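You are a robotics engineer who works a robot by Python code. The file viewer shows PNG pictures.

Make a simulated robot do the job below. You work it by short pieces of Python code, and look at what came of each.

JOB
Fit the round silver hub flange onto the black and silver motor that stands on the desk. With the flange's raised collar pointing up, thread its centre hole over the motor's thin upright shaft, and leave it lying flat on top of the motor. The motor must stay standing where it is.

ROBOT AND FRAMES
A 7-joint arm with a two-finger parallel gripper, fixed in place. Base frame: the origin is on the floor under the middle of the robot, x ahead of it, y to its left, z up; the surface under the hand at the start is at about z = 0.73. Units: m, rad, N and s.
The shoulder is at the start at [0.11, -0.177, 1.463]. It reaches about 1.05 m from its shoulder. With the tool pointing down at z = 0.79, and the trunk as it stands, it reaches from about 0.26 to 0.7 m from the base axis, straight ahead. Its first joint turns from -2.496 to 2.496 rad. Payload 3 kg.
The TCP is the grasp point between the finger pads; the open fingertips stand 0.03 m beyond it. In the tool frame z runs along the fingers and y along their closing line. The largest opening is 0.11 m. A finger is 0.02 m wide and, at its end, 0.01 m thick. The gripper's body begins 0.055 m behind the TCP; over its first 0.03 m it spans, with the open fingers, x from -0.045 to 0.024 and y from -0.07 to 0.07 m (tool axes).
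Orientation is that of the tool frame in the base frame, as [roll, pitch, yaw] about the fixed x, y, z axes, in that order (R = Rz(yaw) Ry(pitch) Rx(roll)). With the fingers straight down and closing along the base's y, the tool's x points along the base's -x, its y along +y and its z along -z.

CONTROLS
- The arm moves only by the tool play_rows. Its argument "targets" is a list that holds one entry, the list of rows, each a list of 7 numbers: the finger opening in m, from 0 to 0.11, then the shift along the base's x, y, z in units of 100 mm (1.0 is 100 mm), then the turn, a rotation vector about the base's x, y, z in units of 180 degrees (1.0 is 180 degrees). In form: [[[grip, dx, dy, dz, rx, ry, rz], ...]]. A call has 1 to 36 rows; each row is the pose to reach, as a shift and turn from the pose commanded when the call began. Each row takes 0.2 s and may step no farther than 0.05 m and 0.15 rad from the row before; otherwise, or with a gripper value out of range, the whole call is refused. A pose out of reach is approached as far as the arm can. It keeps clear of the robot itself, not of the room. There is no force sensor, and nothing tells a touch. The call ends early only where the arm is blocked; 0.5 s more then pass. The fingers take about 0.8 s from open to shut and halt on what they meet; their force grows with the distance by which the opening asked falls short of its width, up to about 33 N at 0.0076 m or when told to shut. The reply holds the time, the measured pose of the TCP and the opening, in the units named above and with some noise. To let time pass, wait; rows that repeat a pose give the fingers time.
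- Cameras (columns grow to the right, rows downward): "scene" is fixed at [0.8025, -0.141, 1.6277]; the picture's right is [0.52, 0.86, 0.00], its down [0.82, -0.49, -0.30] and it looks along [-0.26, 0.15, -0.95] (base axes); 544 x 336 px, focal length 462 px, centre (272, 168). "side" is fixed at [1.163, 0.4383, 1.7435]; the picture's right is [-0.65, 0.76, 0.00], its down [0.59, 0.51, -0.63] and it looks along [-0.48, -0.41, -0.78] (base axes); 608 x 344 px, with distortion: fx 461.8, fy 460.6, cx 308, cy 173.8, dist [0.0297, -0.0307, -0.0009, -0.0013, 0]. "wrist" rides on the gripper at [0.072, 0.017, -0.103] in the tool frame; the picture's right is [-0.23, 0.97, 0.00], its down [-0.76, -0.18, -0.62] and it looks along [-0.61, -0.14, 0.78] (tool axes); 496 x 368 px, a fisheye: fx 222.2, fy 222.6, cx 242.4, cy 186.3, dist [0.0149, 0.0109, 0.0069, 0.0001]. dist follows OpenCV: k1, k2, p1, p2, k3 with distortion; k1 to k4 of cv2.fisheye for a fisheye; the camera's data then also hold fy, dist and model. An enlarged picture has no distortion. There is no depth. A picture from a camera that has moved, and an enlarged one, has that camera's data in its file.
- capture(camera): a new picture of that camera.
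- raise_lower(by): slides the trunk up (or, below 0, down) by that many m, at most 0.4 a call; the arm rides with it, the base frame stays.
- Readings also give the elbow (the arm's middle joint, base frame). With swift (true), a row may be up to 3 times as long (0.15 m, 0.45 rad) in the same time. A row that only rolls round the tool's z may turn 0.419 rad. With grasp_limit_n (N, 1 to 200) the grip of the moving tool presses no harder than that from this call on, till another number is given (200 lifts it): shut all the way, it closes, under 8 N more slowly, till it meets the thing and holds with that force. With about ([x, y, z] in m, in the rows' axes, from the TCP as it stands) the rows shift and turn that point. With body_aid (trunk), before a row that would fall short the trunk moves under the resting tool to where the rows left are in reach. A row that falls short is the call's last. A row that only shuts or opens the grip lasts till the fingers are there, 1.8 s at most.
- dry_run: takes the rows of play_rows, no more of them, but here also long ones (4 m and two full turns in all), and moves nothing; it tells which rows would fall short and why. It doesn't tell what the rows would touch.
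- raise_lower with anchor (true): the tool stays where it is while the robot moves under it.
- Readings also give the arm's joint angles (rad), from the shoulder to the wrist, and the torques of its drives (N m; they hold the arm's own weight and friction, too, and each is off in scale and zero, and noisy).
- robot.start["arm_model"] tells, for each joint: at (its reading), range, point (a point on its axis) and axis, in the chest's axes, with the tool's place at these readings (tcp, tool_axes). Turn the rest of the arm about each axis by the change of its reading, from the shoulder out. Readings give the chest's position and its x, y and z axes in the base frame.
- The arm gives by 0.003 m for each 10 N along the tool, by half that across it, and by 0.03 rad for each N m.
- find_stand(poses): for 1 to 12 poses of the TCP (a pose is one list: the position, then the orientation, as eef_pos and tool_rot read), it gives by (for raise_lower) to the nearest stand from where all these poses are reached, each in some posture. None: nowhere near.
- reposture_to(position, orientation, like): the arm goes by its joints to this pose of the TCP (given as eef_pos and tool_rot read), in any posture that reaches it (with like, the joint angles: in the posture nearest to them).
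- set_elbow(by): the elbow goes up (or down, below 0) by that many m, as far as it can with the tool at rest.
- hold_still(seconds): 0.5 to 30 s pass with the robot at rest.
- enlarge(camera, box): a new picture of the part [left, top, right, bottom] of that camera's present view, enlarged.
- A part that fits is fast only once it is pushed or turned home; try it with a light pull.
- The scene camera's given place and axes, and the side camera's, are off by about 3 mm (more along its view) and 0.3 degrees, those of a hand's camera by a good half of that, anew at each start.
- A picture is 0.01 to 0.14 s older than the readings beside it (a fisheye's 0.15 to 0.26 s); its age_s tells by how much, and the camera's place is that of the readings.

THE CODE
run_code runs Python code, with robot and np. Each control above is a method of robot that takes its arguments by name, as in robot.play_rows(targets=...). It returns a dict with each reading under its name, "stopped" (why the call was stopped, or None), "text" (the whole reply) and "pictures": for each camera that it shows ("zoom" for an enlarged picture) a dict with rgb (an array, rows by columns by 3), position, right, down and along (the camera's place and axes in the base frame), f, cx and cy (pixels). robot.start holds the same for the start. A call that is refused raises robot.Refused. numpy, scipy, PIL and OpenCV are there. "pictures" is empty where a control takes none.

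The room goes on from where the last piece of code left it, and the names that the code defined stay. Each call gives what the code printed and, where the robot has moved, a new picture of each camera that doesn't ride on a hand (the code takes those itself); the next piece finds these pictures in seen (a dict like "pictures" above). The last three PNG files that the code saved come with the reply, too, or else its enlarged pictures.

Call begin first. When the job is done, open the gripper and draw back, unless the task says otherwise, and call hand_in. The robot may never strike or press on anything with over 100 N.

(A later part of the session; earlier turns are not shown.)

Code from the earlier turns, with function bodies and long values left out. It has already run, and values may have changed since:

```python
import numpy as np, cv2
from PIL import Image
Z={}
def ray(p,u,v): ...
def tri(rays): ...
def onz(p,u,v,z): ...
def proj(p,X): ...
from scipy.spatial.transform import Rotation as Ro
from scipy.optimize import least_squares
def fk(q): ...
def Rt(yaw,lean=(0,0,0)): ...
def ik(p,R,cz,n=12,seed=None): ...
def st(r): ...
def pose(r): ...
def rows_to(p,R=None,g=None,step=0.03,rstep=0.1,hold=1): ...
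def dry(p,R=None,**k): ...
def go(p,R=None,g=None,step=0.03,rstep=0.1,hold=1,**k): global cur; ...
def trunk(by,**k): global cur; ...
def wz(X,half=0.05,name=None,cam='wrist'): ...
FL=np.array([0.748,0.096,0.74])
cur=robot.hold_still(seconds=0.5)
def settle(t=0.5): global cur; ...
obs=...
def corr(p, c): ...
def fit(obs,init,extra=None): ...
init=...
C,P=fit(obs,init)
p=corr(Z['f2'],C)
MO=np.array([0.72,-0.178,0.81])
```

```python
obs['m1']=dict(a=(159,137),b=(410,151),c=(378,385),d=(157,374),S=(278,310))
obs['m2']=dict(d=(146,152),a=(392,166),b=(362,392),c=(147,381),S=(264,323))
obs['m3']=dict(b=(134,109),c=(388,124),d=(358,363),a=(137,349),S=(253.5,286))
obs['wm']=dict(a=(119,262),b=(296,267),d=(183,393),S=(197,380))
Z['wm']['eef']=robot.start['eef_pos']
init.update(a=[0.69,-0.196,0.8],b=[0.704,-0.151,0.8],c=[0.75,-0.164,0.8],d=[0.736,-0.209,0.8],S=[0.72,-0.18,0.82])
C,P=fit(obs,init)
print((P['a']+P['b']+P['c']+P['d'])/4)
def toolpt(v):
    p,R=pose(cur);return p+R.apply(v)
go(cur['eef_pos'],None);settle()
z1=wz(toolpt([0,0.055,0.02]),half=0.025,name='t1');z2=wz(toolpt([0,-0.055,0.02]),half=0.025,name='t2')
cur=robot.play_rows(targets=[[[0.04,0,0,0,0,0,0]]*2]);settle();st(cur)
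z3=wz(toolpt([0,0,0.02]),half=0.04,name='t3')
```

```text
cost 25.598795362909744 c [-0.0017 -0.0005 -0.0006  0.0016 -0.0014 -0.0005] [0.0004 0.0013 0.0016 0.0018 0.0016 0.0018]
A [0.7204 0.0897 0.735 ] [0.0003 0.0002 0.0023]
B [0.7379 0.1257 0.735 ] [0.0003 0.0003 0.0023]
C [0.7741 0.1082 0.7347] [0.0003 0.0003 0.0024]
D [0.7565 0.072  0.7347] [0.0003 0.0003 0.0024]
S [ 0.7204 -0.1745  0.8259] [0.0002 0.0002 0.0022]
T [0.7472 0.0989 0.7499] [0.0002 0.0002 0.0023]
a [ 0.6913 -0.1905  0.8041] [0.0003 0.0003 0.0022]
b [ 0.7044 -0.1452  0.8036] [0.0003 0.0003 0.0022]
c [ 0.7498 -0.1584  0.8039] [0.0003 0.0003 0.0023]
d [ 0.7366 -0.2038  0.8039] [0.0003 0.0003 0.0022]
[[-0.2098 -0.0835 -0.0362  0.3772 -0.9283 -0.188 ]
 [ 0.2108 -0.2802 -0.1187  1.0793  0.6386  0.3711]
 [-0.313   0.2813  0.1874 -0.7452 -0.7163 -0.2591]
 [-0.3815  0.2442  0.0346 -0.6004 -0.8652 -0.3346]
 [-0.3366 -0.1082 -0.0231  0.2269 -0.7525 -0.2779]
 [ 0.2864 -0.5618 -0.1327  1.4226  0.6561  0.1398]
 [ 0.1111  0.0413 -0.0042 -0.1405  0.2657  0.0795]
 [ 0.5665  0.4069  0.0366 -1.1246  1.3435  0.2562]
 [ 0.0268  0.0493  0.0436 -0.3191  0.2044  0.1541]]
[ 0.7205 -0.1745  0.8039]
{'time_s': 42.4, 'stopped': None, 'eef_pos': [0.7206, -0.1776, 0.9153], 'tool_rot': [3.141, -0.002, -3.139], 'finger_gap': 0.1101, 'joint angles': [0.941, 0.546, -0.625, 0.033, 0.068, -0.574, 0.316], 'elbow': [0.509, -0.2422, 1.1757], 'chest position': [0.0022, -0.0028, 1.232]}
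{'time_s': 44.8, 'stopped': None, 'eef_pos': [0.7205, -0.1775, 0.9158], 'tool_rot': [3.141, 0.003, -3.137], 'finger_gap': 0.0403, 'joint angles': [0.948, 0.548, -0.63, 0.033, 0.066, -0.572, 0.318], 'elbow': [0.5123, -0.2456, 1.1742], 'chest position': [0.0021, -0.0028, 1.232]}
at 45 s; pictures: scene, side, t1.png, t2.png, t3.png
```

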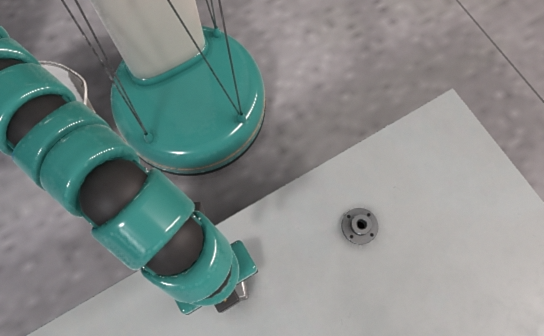

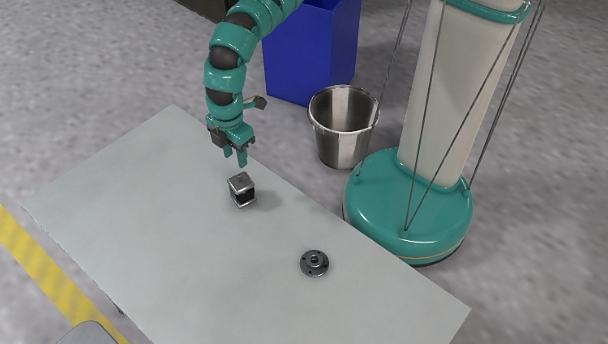

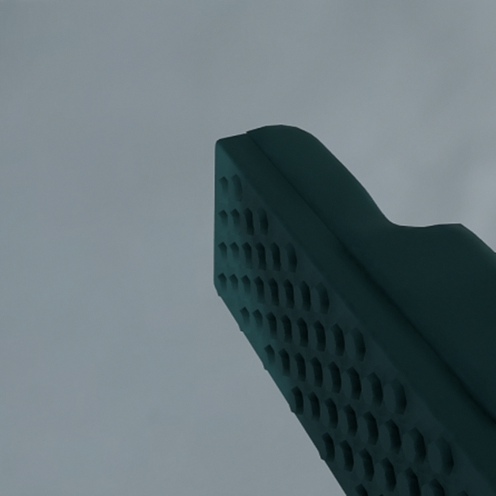

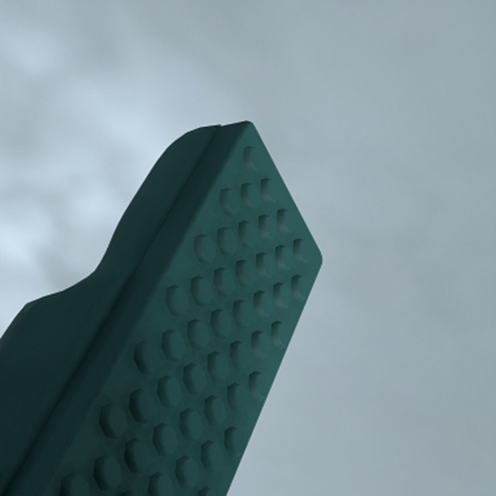

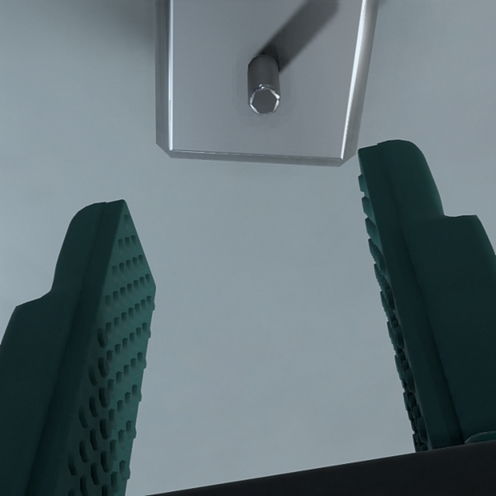

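```python
def intool(z,uv,y):
    o,d=ray(corr(z,C),*uv);R=Ro.from_euler('xyz',z['rot']);o=R.inv().apply(o-np.array(z['eef']));d=R.inv().apply(d)
    return o+d*(y-o[1])/d[1],o,d
for z,uv,y in [(z1,(216,140),0.055),(z1,(215,288),0.055),(z2,(250,120),-0.055),(z2,(323,260),-0.055),(z3,(124,199),-0.02),(z3,(155,288),-0.02),(z3,(358,149),0.02)]:
    print(intool(z,uv,y)[0])
def tr2(a,b):
    rs=[]
    for z,uv,y in (a,b):
        _,o,d=intool(z,uv,y);rs.append((o-np.array([0,y,0]),d))
    return tri(rs)
print(tr2((z1,(216,140),0.055),(z3,(358,149),0.02015)))
print(tr2((z2,(250,120),-0.055),(z3,(124,199),-0.02015)))
print(tr2((z2,(323,260),-0.055),(z3,(155,288),-0.02015)))
print(tr2((z1,(216,140),0.055),(z2,(250,120),-0.055)))
print(tr2((z1,(215,288),0.055),(z2,(323,260),-0.055)))
```

```text
[0.0128 0.055  0.0299]
[-0.0066  0.055   0.0296]
[ 0.0139 -0.055   0.0276]
[-0.0052 -0.055   0.0276]
[ 0.0157 -0.02    0.024 ]
[-0.0024 -0.02    0.0233]
[0.0156 0.02   0.024 ]
(array([0.0127, 0.0001, 0.0301]), [8.48765762796163e-06, 8.487657627967577e-06])
(array([ 0.0123, -0.0018,  0.031 ]), [5.4548000077635496e-05, 5.4548000077643994e-05])
(array([-0.0077, -0.0022,  0.0317]), [6.631559575031633e-05, 6.631559575033171e-05])
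(array([ 0.0135, -0.0004,  0.0284]), [4.947048026918909e-06, 4.947048026925723e-06])
(array([-0.0057, -0.0004,  0.0283]), [7.387573345797198e-05, 7.387573345800411e-05])
at 45 s; pictures: none, as the robot has not moved
```

```python
def circ(c,r,z,n=120):
    a=np.linspace(0,2*np.pi,n);return np.stack([c[0]+r*np.cos(a),c[1]+r*np.sin(a),np.full(n,z)],1)
def overlay(z,curves,s=2,c=None,gamma=0.6):
    im=cv2.resize(((z['rgb']/255.)**gamma*255).astype(np.uint8),None,fx=s,fy=s,interpolation=cv2.INTER_CUBIC)
    p=corr(z,C if c is None else c)
    for pts,col in curves:
        for u,v in proj(p,pts): cv2.circle(im,(int(round((u+.5)*s-.5)),int(round((v+.5)*s-.5))),1,col,-1)
    return im
T=P['T']
cv=[(circ(T,0.036,0.734),(255,0,0)),(circ(T,0.036,0.728),(0,255,0)),(circ(T,0.02,0.7345),(255,255,0)),(circ(T,0.01,0.749),(0,255,255)),(circ(T,0.01,0.728),(255,0,255))]
Image.fromarray(overlay(Z['wf'],cv)).save('a.png')
Image.fromarray(overlay(Z['f3'],cv)).save('b.png')
d=Z['df'];Image.fromarray(cv2.resize(((d['rgb'][70:280,190:420]/255.)**0.6*255).astype(np.uint8),None,fx=4,fy=4,interpolation=cv2.INTER_CUBIC)).save('c.png')
```

```text
at 45 s; pictures: a.png, b.png, c.png
```

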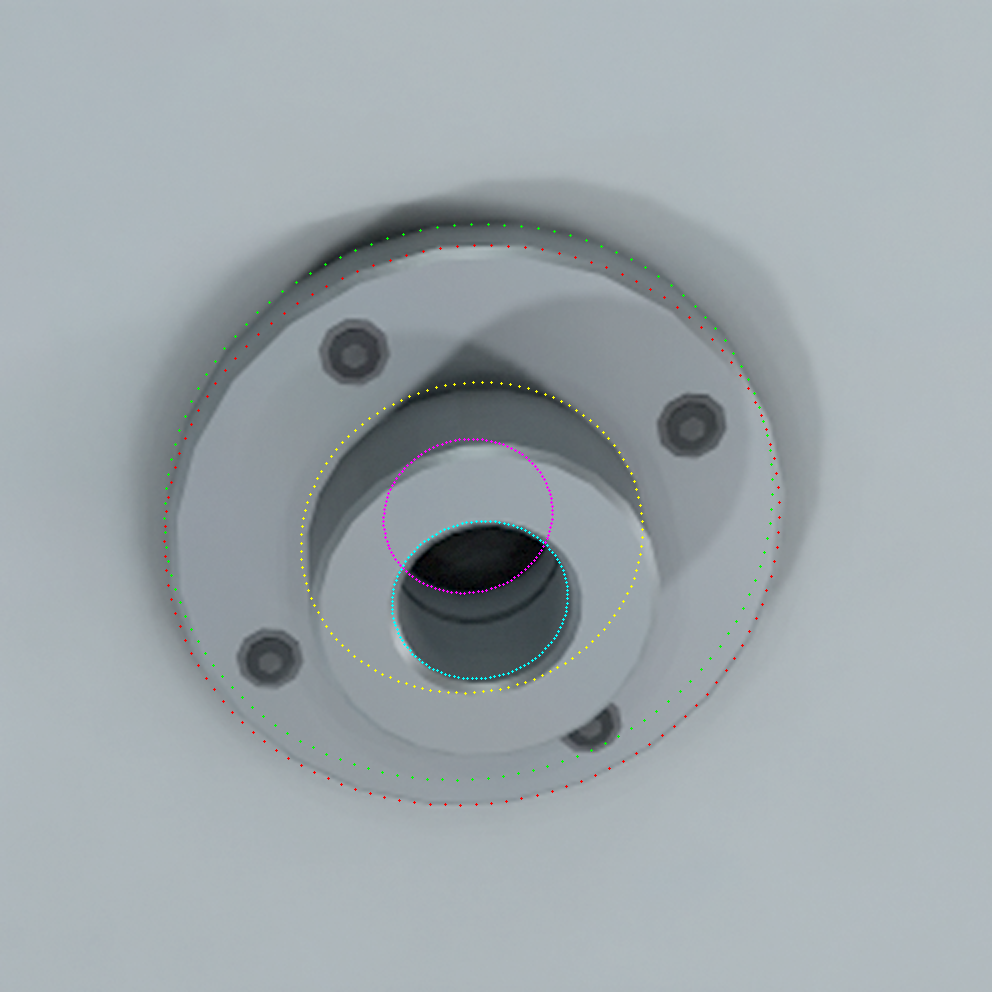

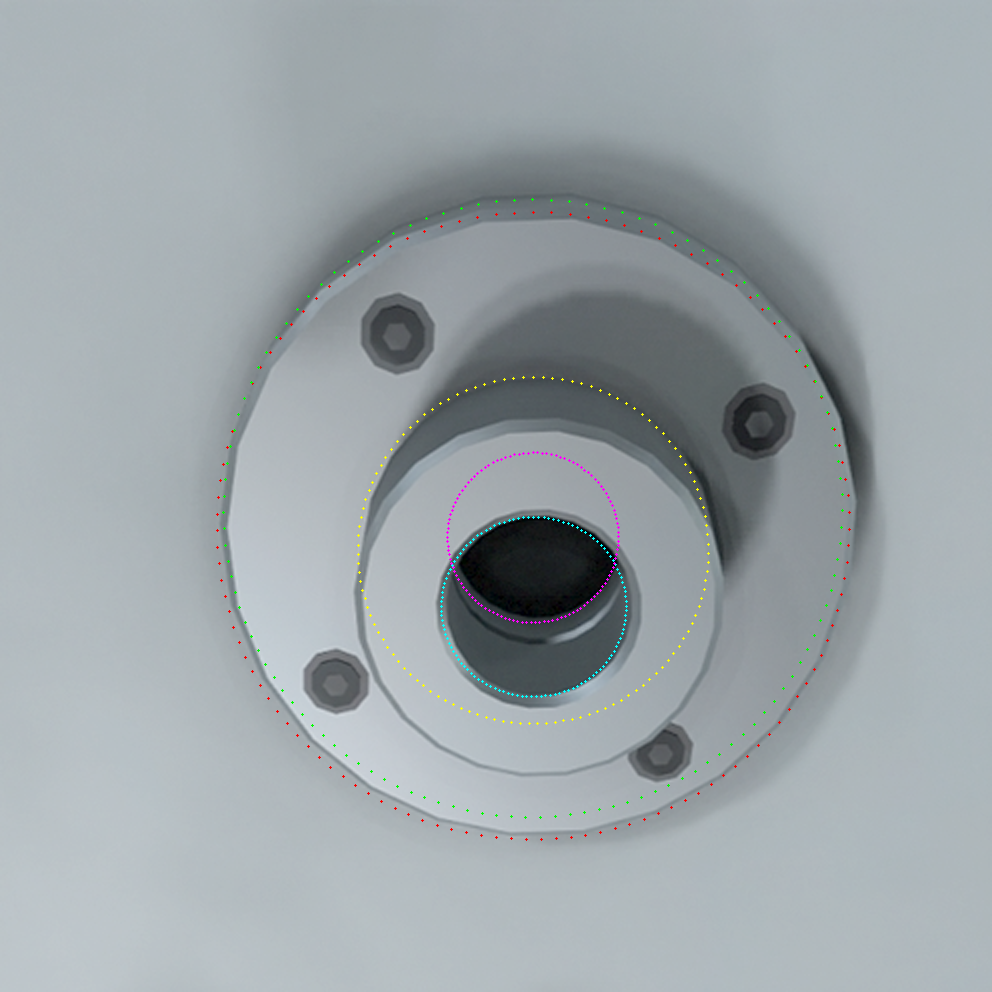

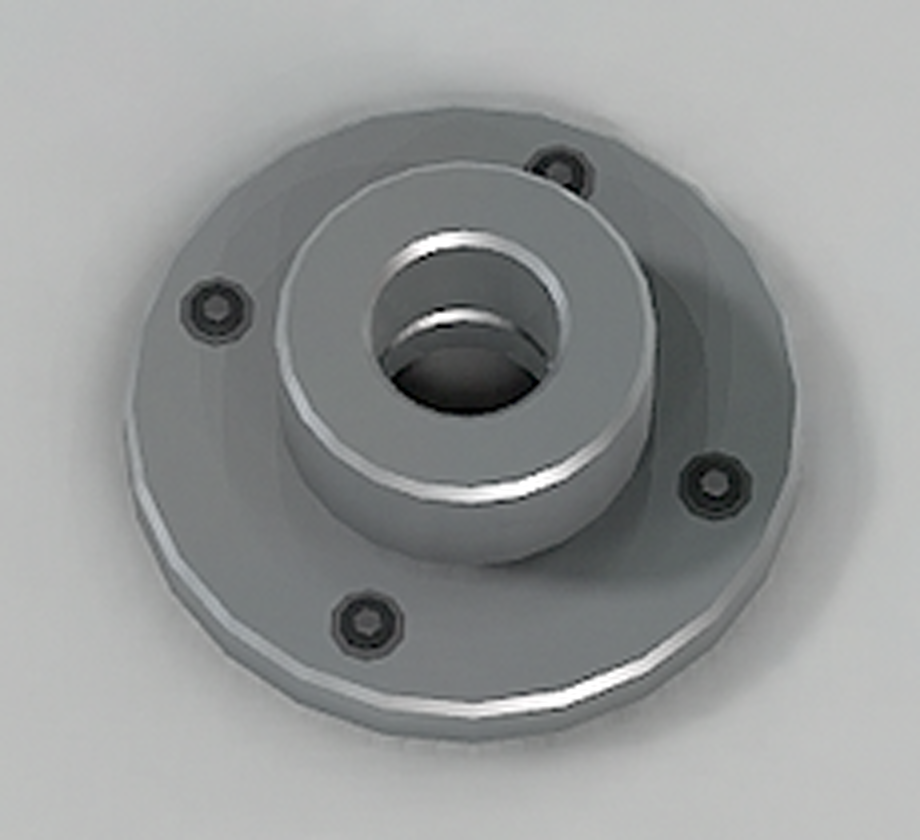

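```python
G=0.07
go([0.7472,0.0989,0.92],Rt(0))
trunk(-0.12);settle()
go([0.7472,0.0989,0.795],Rt(0),step=0.01);settle();st(cur)
dry([0.7472,0.0989,0.768],Rt(0),step=0.005)
z=wz([0.7472,0.0989,0.75],half=0.06,name='g0')
Image.fromarray(overlay(z,cv)).save('g0.png')
```

```text
{'time_s': 47.9, 'stopped': None, 'eef_pos': [0.7449, 0.1, 0.9197], 'tool_rot': [-3.14, -0.001, 3.136], 'finger_gap': 0.0705, 'joint angles': [-0.161, 0.552, -0.171, 0.01, 0.028, -0.565, 0.511], 'elbow': [0.5547, -0.0054, 1.182], 'chest position': [0.0023, -0.0006, 1.2336]}
{'time_s': 49.9, 'stopped': None, 'eef_pos': [0.7455, 0.0992, 0.801], 'tool_rot': [3.141, -0.001, 3.136], 'finger_gap': 0.0705, 'joint angles': [-0.15, 0.555, -0.178, 0.007, 0.033, -0.562, 0.515], 'elbow': [0.5551, -0.0037, 1.0665], 'chest position': [0.0039, 0.0001, 1.1123]}
{'time_s': 51.0, 'stopped': None, 'eef_pos': [0.7474, 0.0967, 0.7938], 'tool_rot': [3.139, -0.003, -3.138], 'finger_gap': 0.0705, 'joint angles': [-0.18, 0.55, -0.155, 0.009, 0.026, -0.56, 0.49], 'elbow': [0.5526, -0.0033, 1.0611], 'chest position': [0.004, 0.0002, 1.1122]}
{'time_s': 51.5, 'stopped': None, 'eef_pos': [0.7474, 0.0968, 0.794], 'tool_rot': [3.139, -0.003, -3.138], 'finger_gap': 0.0705, 'joint angles': [-0.178, 0.55, -0.157, 0.009, 0.026, -0.56, 0.49], 'elbow': [0.5535, -0.0026, 1.06], 'chest position': [0.004, 0.0001, 1.1122]}
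every row is in reach
at 52 s; pictures: scene, side, g0.png
```

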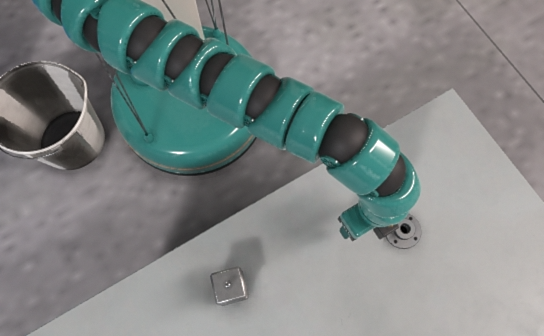

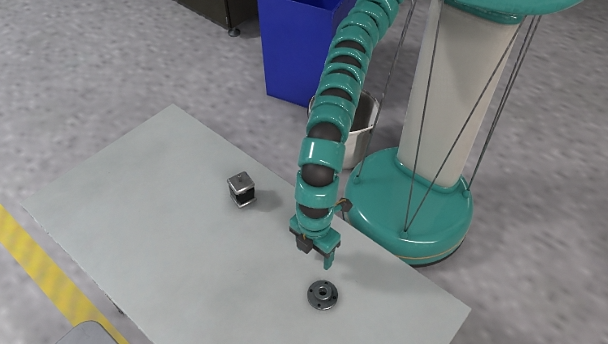

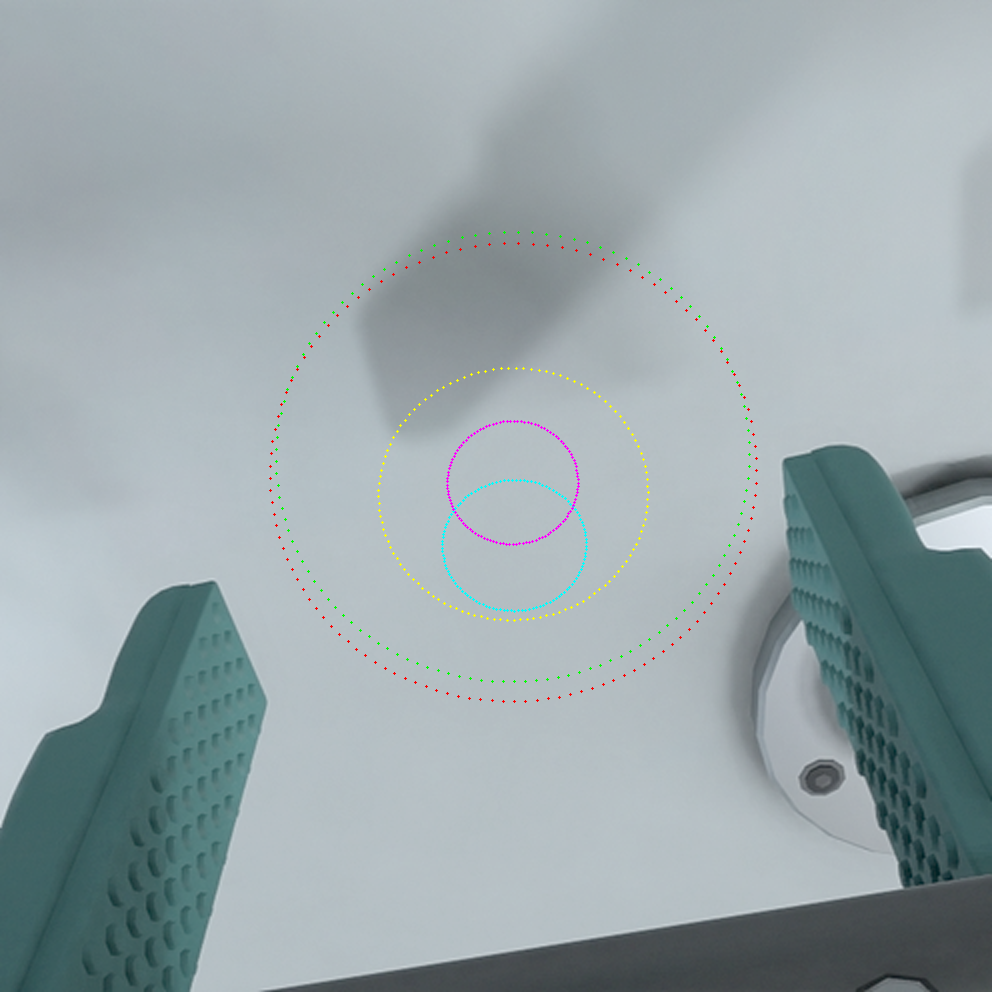

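```python
print(onz(seen['scene'],405,229.5,0.747),onz(seen['side'],322.5,291.5,0.747))
print('old',onz(seen['scene'],361.8,224.3,0.747),onz(seen['side'],314.5,259,0.747))
trunk(0.07);settle(1.0)
F2=np.array([0.79,0.175,0.74])
wz(F2,half=0.055,name='h1')
settle(2.0)
wz(F2,half=0.055,name='h2')
Z['sm2']=robot.enlarge(camera='scene',box=[198,255,258,315])['pictures']['zoom']
Image.fromarray(np.hstack([Z['sm']['rgb'],Z['sm2']['rgb']])).save('a.png')
```

```text
[0.8036 0.1565 0.747 ] [0.7944 0.165  0.747 ]
old [0.7524 0.0912 0.747 ] [0.7425 0.097  0.747 ]
{'time_s': 53.3, 'stopped': None, 'eef_pos': [0.7467, 0.098, 0.8198], 'tool_rot': [3.139, -0.003, -3.138], 'finger_gap': 0.0705, 'joint angles': [-0.173, 0.564, -0.161, 0.003, 0.038, -0.564, 0.494], 'elbow': [0.5556, -0.0033, 1.0857], 'chest position': [0.0026, -0.0004, 1.1225]}
!! out of reach, approached as far as the arm can: row 1
at 56 s; pictures: scene, side, h1.png, h2.png, a.png
```

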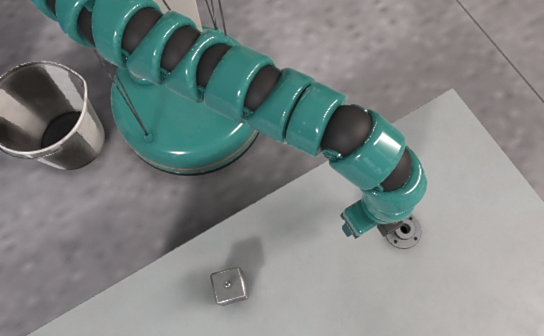

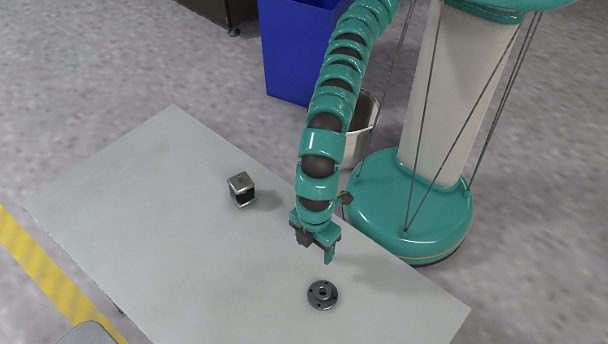

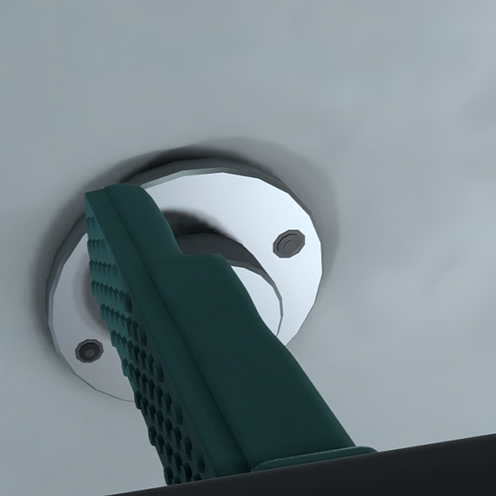

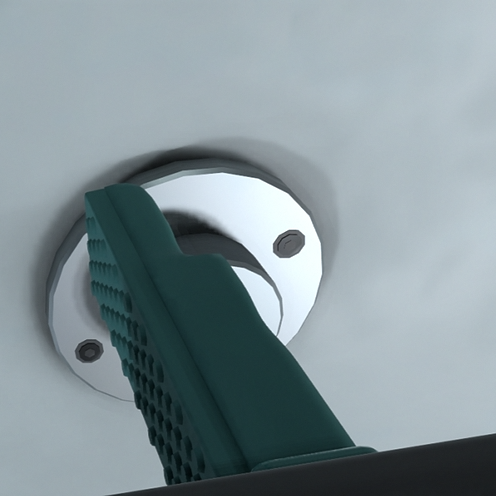

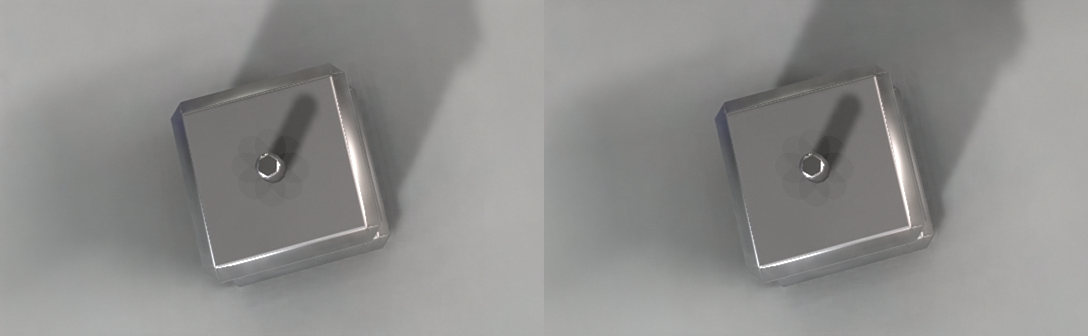

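```python
st(cur)
def Rl(yaw,lean):
    # lean outward about closing axis
    return (Ro.from_euler('z',yaw)*Ro.from_euler('y',-lean)*Ro.from_euler('xyz',[np.pi,0,np.pi])).as_matrix()
def eul(R): return Ro.from_matrix(R).as_euler('xyz').tolist()
F2=np.array([0.7985,0.1655,0.74])
yw=np.radians(26)
for L in [0,5,10,15,20,25,30]:
    R=Rl(yw,np.radians(L));tip=np.array([F2[0],F2[1],0.741]);tcp=tip-0.03*R[:,2]
    print(L,R[:,2],tcp,[robot.find_stand(poses=[list(tcp+[0,0,dz])+eul(R)])['text'] for dz in (0,0.03,0.06,0.09)])
```

```text
{'time_s': 56.3, 'stopped': None, 'eef_pos': [0.7466, 0.098, 0.8197], 'tool_rot': [3.139, -0.003, -3.138], 'finger_gap': 0.0705, 'joint angles': [-0.173, 0.562, -0.161, 0.003, 0.038, -0.564, 0.494], 'elbow': [0.5556, -0.0033, 1.0857], 'chest position': [0.0026, -0.0004, 1.1225]}
0 [-0.  0. -1.] [0.7985 0.1655 0.771 ] ['by: None', 'by: None', 'by: None', 'by: None']
5 [ 0.0783  0.0382 -0.9962] [0.7961 0.1644 0.7709] ['by: None', 'by: None', 'by: None', 'by: None']
10 [ 0.1561  0.0761 -0.9848] [0.7938 0.1632 0.7705] ['by: None', 'by: None', 'by: None', 'by: None']
15 [ 0.2326  0.1135 -0.9659] [0.7915 0.1621 0.77  ] ['by: -0.1', 'by: -0.1', 'by: 0.0', 'by: 0.0']
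20 [ 0.3074  0.1499 -0.9397] [0.7893 0.161  0.7692] ['by: -0.2', 'by: -0.2', 'by: -0.1', 'by: -0.1']
25 [ 0.3798  0.1853 -0.9063] [0.7871 0.1599 0.7682] ['by: -0.1', 'by: -0.1', 'by: -0.1', 'by: -0.1']
30 [ 0.4494  0.2192 -0.866 ] [0.785  0.1589 0.767 ] ['by: -0.1', 'by: -0.1', 'by: 0.0', 'by: 0.0']
at 56 s; pictures: scene, side
```

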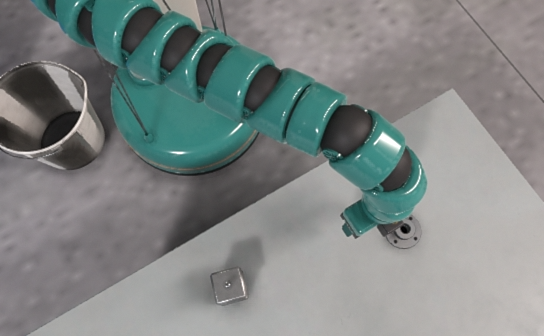

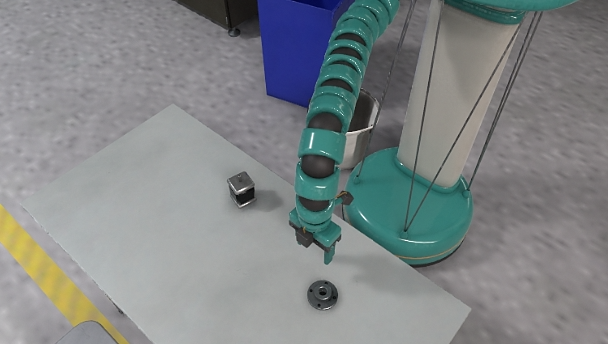

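```python
for L in [15,20,24,28]:
    R=Rl(yw,np.radians(L));tip=np.array([F2[0],F2[1],0.741]);tcp=tip-0.03*R[:,2]
    print('lean',L)
    for dz in (0.09,0.05,0.0): dry(tcp+[0,0,dz],R)
```

```text
lean 15
every row is in reach
every row is in reach
would fall short: row 6, 7 (row 6: the arm can't take that pose from this posture; short by 0.009 m and 0.035 rad; the last pose is in reach with the trunk moved by -0.05 m; with body_aid the robot looks for a place from which the rows are in reach)
lean 20
every row is in reach
every row is in reach
every row is in reach
lean 24
every row is in reach
every row is in reach
every row is in reach
lean 28
every row is in reach
every row is in reach
every row is in reach
at 56 s; pictures: scene, side
```

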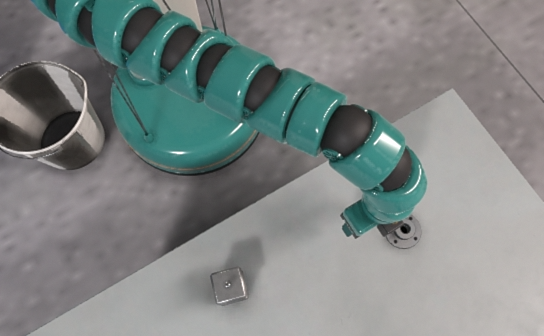

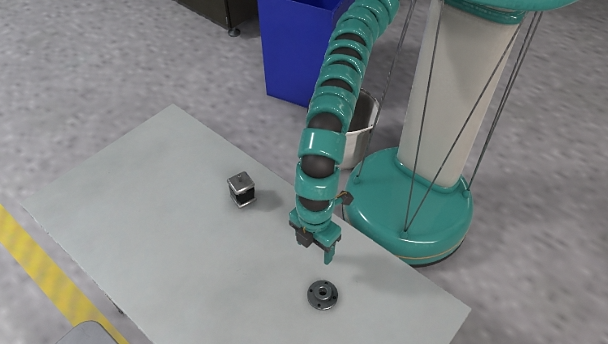

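```python
LEAN=np.radians(21)
RG1=Rl(yw,LEAN)
tcp=np.array([F2[0],F2[1],0.741])-0.03*RG1[:,2]
go(tcp+[0,0,0.06],RG1,step=0.015,rstep=0.07);settle();st(cur)
z=wz(F2,half=0.05,name='k1')
```

```text
{'time_s': 58.8, 'stopped': None, 'eef_pos': [0.7884, 0.1608, 0.8307], 'tool_rot': [3.141, 0.368, -2.685], 'finger_gap': 0.0705, 'joint angles': [0.024, 0.552, -0.335, 0.009, -0.021, -0.436, 0.199], 'elbow': [0.5376, -0.0038, 1.0726], 'chest position': [0.0025, -0.0003, 1.1225]}
{'time_s': 59.3, 'stopped': None, 'eef_pos': [0.7885, 0.1605, 0.8307], 'tool_rot': [3.14, 0.369, -2.687], 'finger_gap': 0.0705, 'joint angles': [0.026, 0.552, -0.335, 0.009, -0.021, -0.436, 0.201], 'elbow': [0.5346, -0.0055, 1.0713], 'chest position': [0.0026, -0.0004, 1.1225]}
at 59 s; pictures: scene, side, k1.png
```

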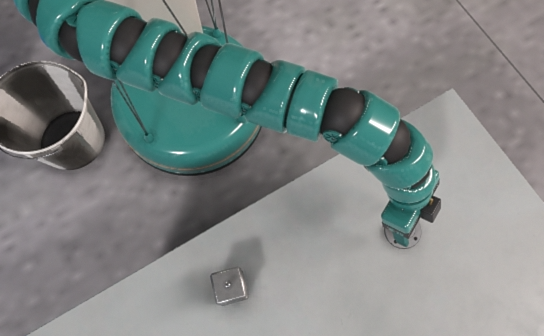

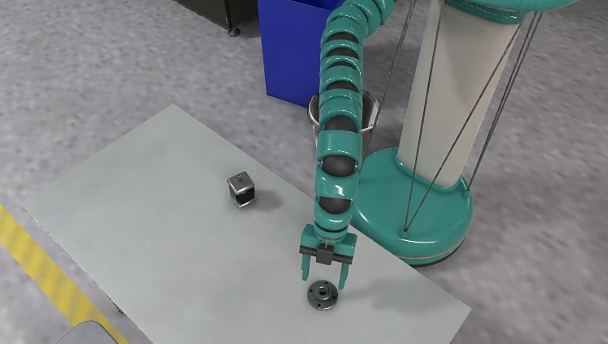

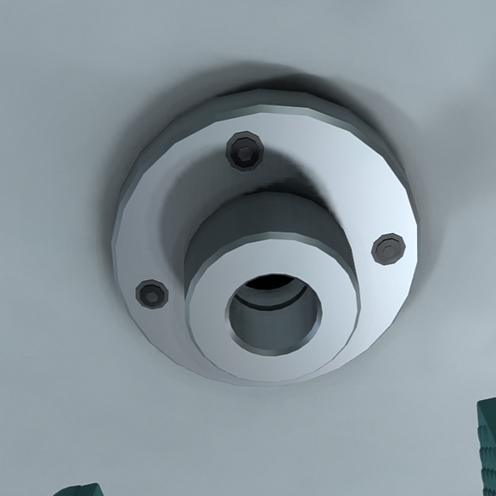

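```python
p=corr(Z['k1'],C)
bs=[onz(p,*uv,0.735) for uv in [(245,151),(388,249),(152,294)]]
print(bs,(bs[1]+bs[2])/2,np.linalg.norm(bs[1]-bs[2]),np.linalg.norm(P['A']-P['C']),onz(p,275.5,314,0.75))
T2=((bs[1]+bs[2])/2+onz(p,275.5,314,0.75))/2
print(T2)
def cvs(T,zb=0.7275): return [(circ(T,0.036,zb+0.0065),(255,0,0)),(circ(T,0.036,zb+0.0005),(0,255,0)),(circ(T,0.0195,zb+0.007),(255,255,0)),(circ(T,0.011,zb+0.0225),(0,255,255))]
Image.fromarray(overlay(Z['k1'],cvs(T2))).save('a.png')
tcpg=np.array([T2[0],T2[1],0.7415])-0.03*RG1[:,2]
print(tcpg)
go(tcpg+[0,0,0.022],RG1,step=0.008);settle();st(cur)
z=wz(T2,half=0.055,name='k2');Image.fromarray(overlay(z,cvs(T2))).save('k2.png')
```

```text
[array([0.7717, 0.1555, 0.735 ]), array([0.787 , 0.1926, 0.735 ]), array([0.8088, 0.1402, 0.735 ])] [0.7979 0.1664 0.735 ] 0.056752330484571775 0.05683886180420394 [0.798 0.167 0.75 ]
[0.7979 0.1667 0.7425]
[0.7883 0.162  0.7695]
{'time_s': 60.8, 'stopped': None, 'eef_pos': [0.7896, 0.1634, 0.7914], 'tool_rot': [3.14, 0.369, -2.687], 'finger_gap': 0.0705, 'joint angles': [-0.005, 0.538, -0.318, -0.007, -0.047, -0.403, 0.197], 'elbow': [0.5351, 0.0006, 1.0465], 'chest position': [0.0025, -0.0004, 1.1225]}
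{'time_s': 61.3, 'stopped': None, 'eef_pos': [0.7895, 0.1634, 0.7912], 'tool_rot': [3.14, 0.369, -2.687], 'finger_gap': 0.0705, 'joint angles': [-0.005, 0.538, -0.318, -0.007, -0.047, -0.403, 0.197], 'elbow': [0.5356, 0.0007, 1.0426], 'chest position': [0.0025, -0.0003, 1.1225]}
at 61 s; pictures: scene, side, a.png, k2.png
```

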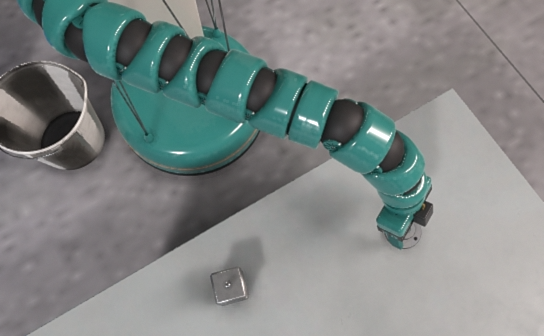

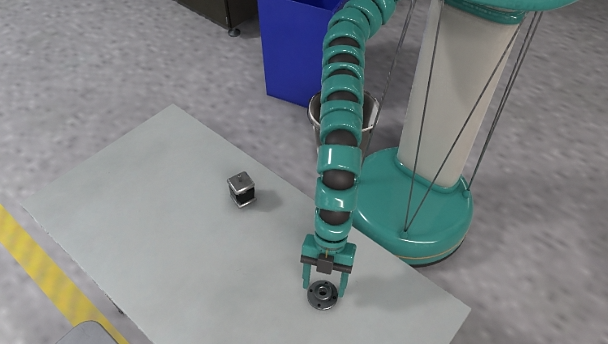

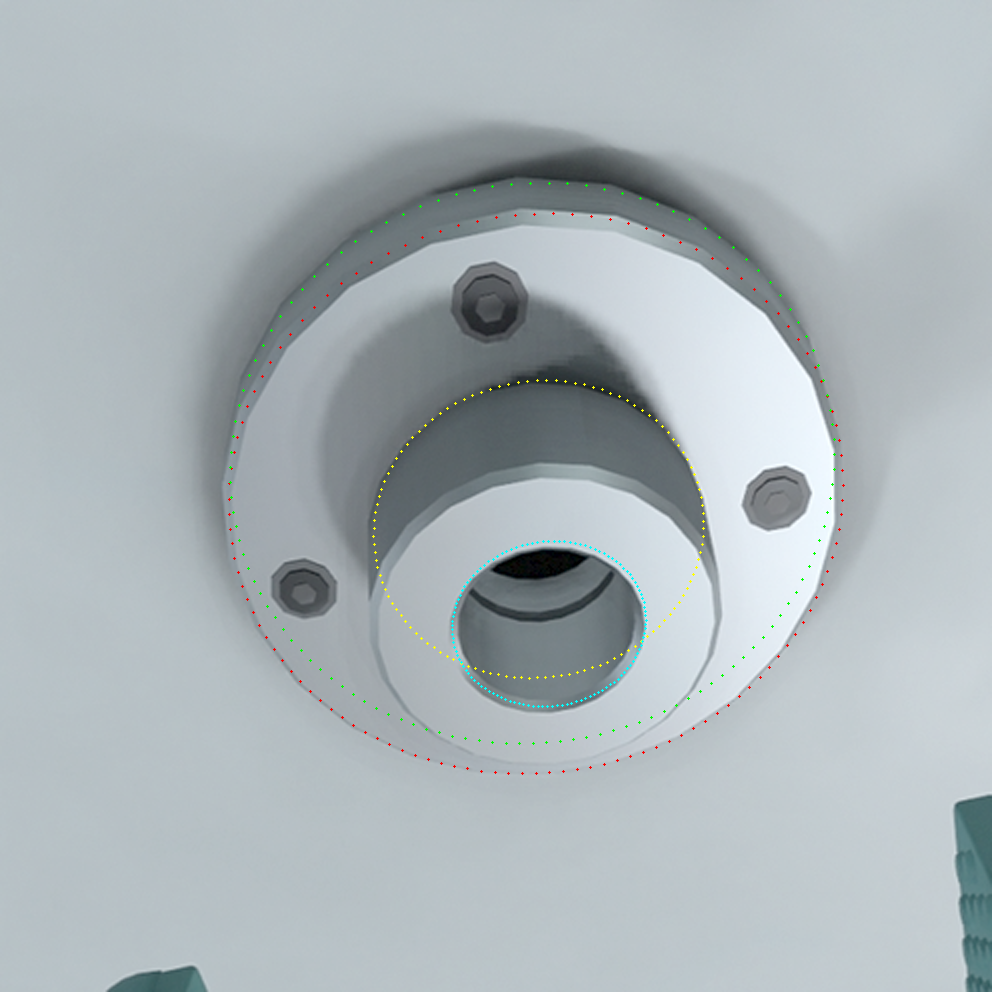

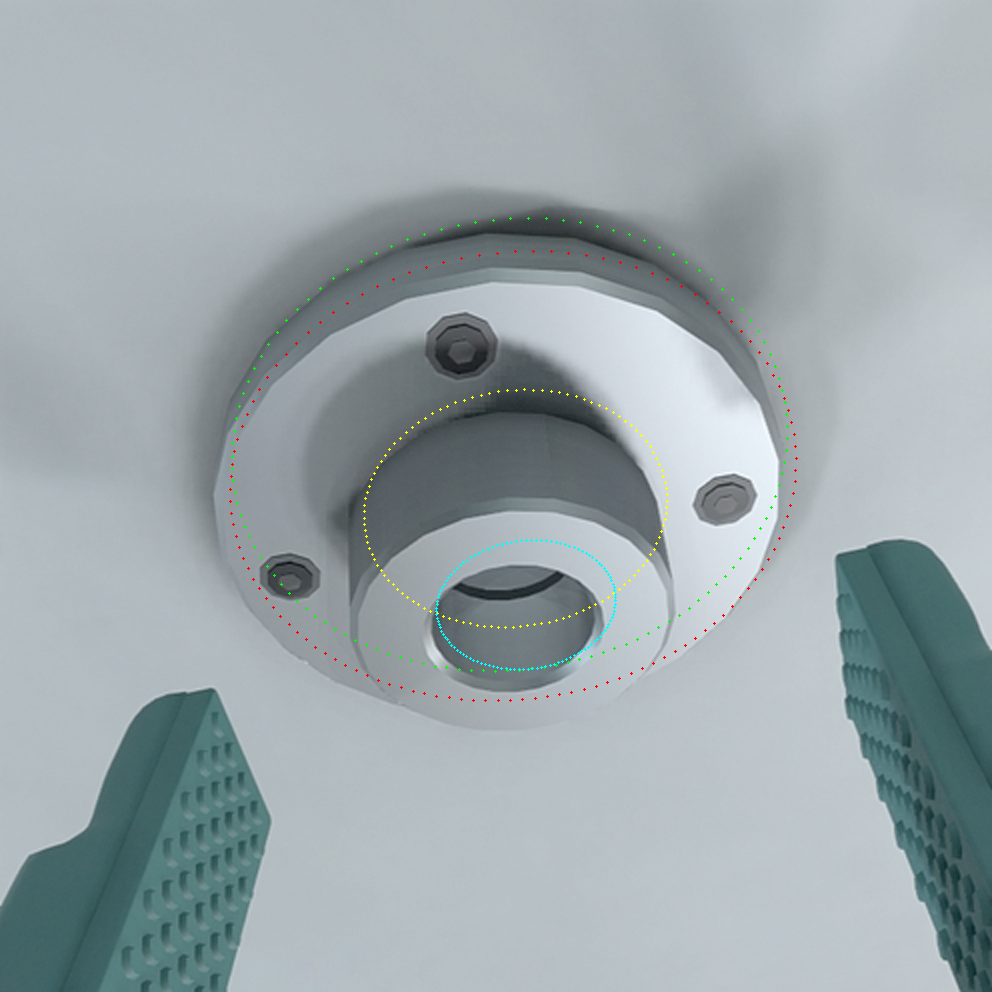

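```python
RB=0.0284
def fitfl(z,bolts,top,X0,c=None):
    p=corr(z,C if c is None else c)
    a0=onz(p,*bolts[0],X0[2])-X0;a0=np.arctan2(a0[1],a0[0])
    angs=[]
    for b in bolts:
        a=onz(p,*b,X0[2])-X0;angs.append(np.round((np.arctan2(a[1],a[0])-a0)/(np.pi/2))*np.pi/2)
    def f(x):
        pts=[x[:3]+RB*np.array([np.cos(x[3]+a),np.sin(x[3]+a),0]) for a in angs]
        uv=list(bolts)
        if top is not None: pts.append(x[:3]+[0,0,0.015]);uv=uv+[top]
        return (proj(p,np.array(pts))-np.array(uv)).ravel()
    o=least_squares(f,np.r_[X0,a0],x_scale=1e-3)
    return o.x,np.abs(o.fun).max()
X0=np.array([T2[0],T2[1],0.735])
print(fitfl(Z['k1'],[(245,151),(388,249),(152,294)],(275.5,314),X0))
print(fitfl(Z['k2'],[(230.3,172.8),(362.3,249.3),(144.3,288.3)],(256.3,313.8),X0))
print(fitfl(Z['h2'],[(289,244),(89,351)],None,X0))
for n in ['f2','f3','f4','m1','k1','k2','h2']:
    z=Z[n];R=Ro.from_euler('xyz',z['rot']);print(n,R.inv().apply(z['position']-np.array(z['eef'])),R.inv().apply(z['along']),z['age_s'])
settle(1.0);st(cur)
z=wz(T2,half=0.055,name='k3');Image.fromarray(overlay(z,cvs(T2))).save('k3.png')
```

```text
(array([ 0.7978,  0.1665,  0.7352, -2.7452]), np.float64(1.7622388750015716))
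(array([ 0.7988,  0.1651,  0.7375, -2.7472]), np.float64(0.7951990089604237))
(array([0.7972, 0.1664, 0.7369, 1.9625]), np.float64(5.684341886080801e-13))
f2 [ 0.0737  0.0176 -0.1032] [-0.6058 -0.1411  0.783 ] 0.222
f3 [ 0.0728  0.0192 -0.1017] [-0.6074 -0.1423  0.7815] 0.24
f4 [ 0.0723  0.0173 -0.1027] [-0.6079 -0.1401  0.7816] 0.212
m1 [ 0.0715  0.0155 -0.1034] [-0.6079 -0.14    0.7816] 0.216
k1 [ 0.0717  0.0183 -0.1029] [-0.605  -0.1409  0.7837] 0.22
k2 [ 0.0726  0.0163 -0.1046] [-0.606  -0.1428  0.7825] 0.217
h2 [ 0.0731  0.0174 -0.105 ] [-0.6059 -0.1422  0.7827] 0.231
{'time_s': 62.3, 'stopped': None, 'eef_pos': [0.7894, 0.1634, 0.7912], 'tool_rot': [3.14, 0.369, -2.687], 'finger_gap': 0.0705, 'joint angles': [-0.005, 0.538, -0.318, -0.007, -0.047, -0.405, 0.197], 'elbow': [0.5356, 0.0007, 1.0426], 'chest position': [0.0025, -0.0003, 1.1225]}
at 62 s; pictures: scene, side, k3.png
```

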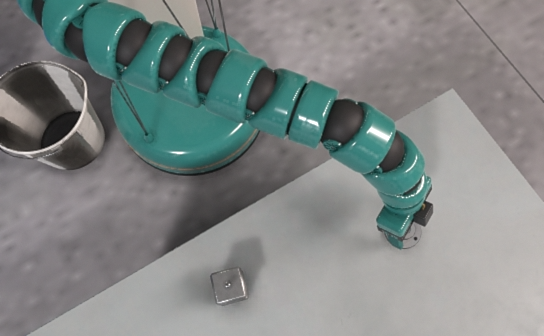

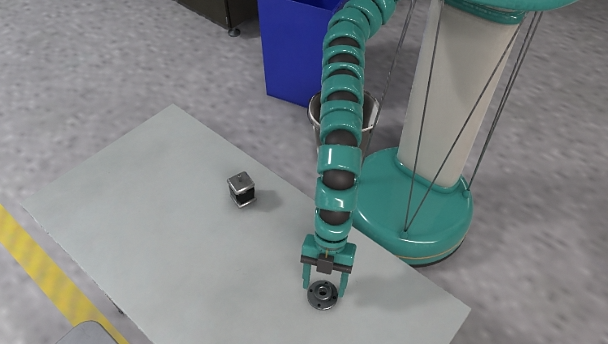

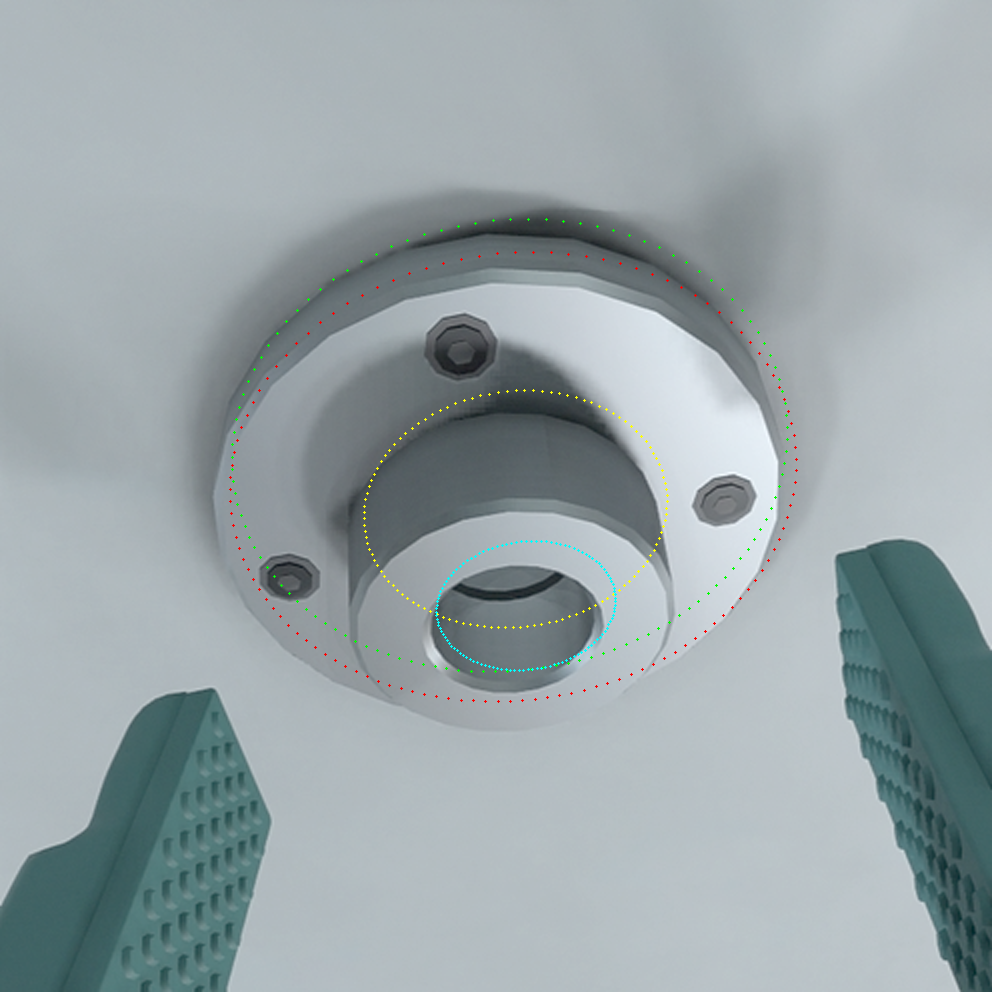

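```python
names=['wf','f1','f2','f3','f4','m1','m2','m3','t1','t3','k1','k2','h2','g0']
Z['f1']['eef']=Z['f1']['eef']
ps=[];Bs=[]
for n in names:
    z=Z[n];R=Ro.from_euler('xyz',z['rot'])
    ps.append(R.inv().apply(z['position']-np.array(z['eef'])));Bs.append(R.as_matrix().T@np.array([z['right'],z['down'],z['along']]).T)
print(np.array(ps))
cp=np.median(ps,0);cB=Ro.from_matrix(np.array(Bs)).mean().as_matrix();print(cp,cB.T)
def fixed(z,tool=False):
    q=dict(z)
    R=np.eye(3) if tool else Ro.from_euler('xyz',z['rot']).as_matrix();e=np.zeros(3) if tool else np.array(z['eef'])
    q['position']=e+R@cp;q['right'],q['down'],q['along']=(R@cB).T
    return q
def tr2(a,b):
    rs=[]
    for z,uv,y in (a,b):
        o,d=ray(corr(fixed(z,True),C),*uv);rs.append((o-np.array([0,y,0]),d))
    return tri(rs)[0]
print(tr2((z1,(216,140),0.055),(z3,(358,149),0.02015)))
print(tr2((z2,(250,120),-0.055),(z3,(124,199),-0.02015)))
print(tr2((z2,(323,260),-0.055),(z3,(155,288),-0.02015)))
print(fitfl(fixed(Z['k1']),[(245,151),(388,249),(152,294)],(275.5,314),X0))
print(fitfl(fixed(Z['k2']),[(230.3,172.8),(362.3,249.3),(144.3,288.3)],(256.3,313.8),X0))
print(fitfl(fixed(Z['h2']),[(289,244),(89,351)],None,X0))
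# refit with fixed extrinsics
Zraw=dict(Z)
for v in obs: Z[v]=fixed(Zraw[v])
C2,P2=fit(obs,init)
Z.update(Zraw)
```

```text
[[ 0.0728  0.0173 -0.1033]
 [ 0.0718  0.0167 -0.1052]
 [ 0.0737  0.0176 -0.1032]
 [ 0.0728  0.0192 -0.1017]
 [ 0.0723  0.0173 -0.1027]
 [ 0.0715  0.0155 -0.1034]
 [ 0.0729  0.0168 -0.1029]
 [ 0.0736  0.016  -0.1032]
 [ 0.0746  0.0165 -0.1029]
 [ 0.0745  0.0168 -0.1029]
 [ 0.0717  0.0183 -0.1029]
 [ 0.0726  0.0163 -0.1046]
 [ 0.0731  0.0174 -0.105 ]
 [ 0.0733  0.0185 -0.1031]]
[ 0.0729  0.0171 -0.1032] [[-0.2266  0.974   0.0002]
 [-0.7618 -0.1771 -0.6231]
 [-0.6068 -0.1414  0.7822]]
[0.0109 0.0007 0.0304]
[ 0.011  -0.001   0.0302]
[-0.0088 -0.0013  0.0307]
(array([ 0.7976,  0.1651,  0.7353, -2.7463]), np.float64(1.7317642005853031))
(array([ 0.7987,  0.1661,  0.7362, -2.7461]), np.float64(0.786606331675614))
(array([0.7975, 0.1662, 0.7351, 1.9646]), np.float64(1.0800249583553523e-12))
Traceback (most recent call last):
  File "code23", line 28, in <module>
    for v in obs: Z[v]=fixed(Zraw[v])
                       ~~~~~^^^^^^^^^
  File "code23", line 12, in fixed
    R=np.eye(3) if tool else Ro.from_euler('xyz',z['rot']).as_matrix();e=np.zeros(3) if tool else np.array(z['eef'])
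                                                 ~^^^^^^^
KeyError: 'rot'
at 62 s; pictures: none, as the robot has not moved
```

```python
Z.update(Zraw)
Z['wm']['rot']=robot.start['tool_rot']
T2=np.array([0.7981,0.1658,0.7355])
out=np.array([np.cos(yw),np.sin(yw),0])
tcpg=np.array([T2[0],T2[1],0.7415])+0.003*out-0.03*RG1[:,2]
print(tcpg)
G=0.062
go(tcpg+[0,0,0.008],RG1,step=0.005);settle()
go(tcpg+[0,0,0.001],RG1,step=0.003);settle();st(cur)
z=wz(T2,half=0.055,name='k4');Image.fromarray(overlay(fixed(z),cvs(T2,0.728))).save('k4.png')
e=robot.enlarge(camera='side',box=[292,262,352,322])['pictures']['zoom'];Image.fromarray(e['rgb']).resize((1216,692),Image.LANCZOS).save('a.png')
```

```text
[0.7911 0.1624 0.7695]
{'time_s': 63.2, 'stopped': None, 'eef_pos': [0.7907, 0.162, 0.7777], 'tool_rot': [-3.14, 0.359, -2.694], 'finger_gap': 0.0624, 'joint angles': [-0.049, 0.531, -0.286, -0.009, -0.059, -0.398, 0.188], 'elbow': [0.5383, 0.0045, 1.0385], 'chest position': [0.0026, -0.0004, 1.1225]}
{'time_s': 64.6, 'stopped': None, 'eef_pos': [0.7907, 0.162, 0.7689], 'tool_rot': [-3.139, 0.37, -2.684], 'finger_gap': 0.0622, 'joint angles': [-0.04, 0.527, -0.291, -0.012, -0.066, -0.387, 0.183], 'elbow': [0.5368, 0.0014, 1.0358], 'chest position': [0.0025, -0.0003, 1.1225]}
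{'time_s': 65.1, 'stopped': None, 'eef_pos': [0.7906, 0.162, 0.7688], 'tool_rot': [-3.141, 0.372, -2.688], 'finger_gap': 0.0622, 'joint angles': [-0.038, 0.527, -0.293, -0.012, -0.065, -0.387, 0.185], 'elbow': [0.5368, 0.0014, 1.0358], 'chest position': [0.0024, -0.0004, 1.1225]}
at 65 s; pictures: scene, side, k4.png, a.png
```

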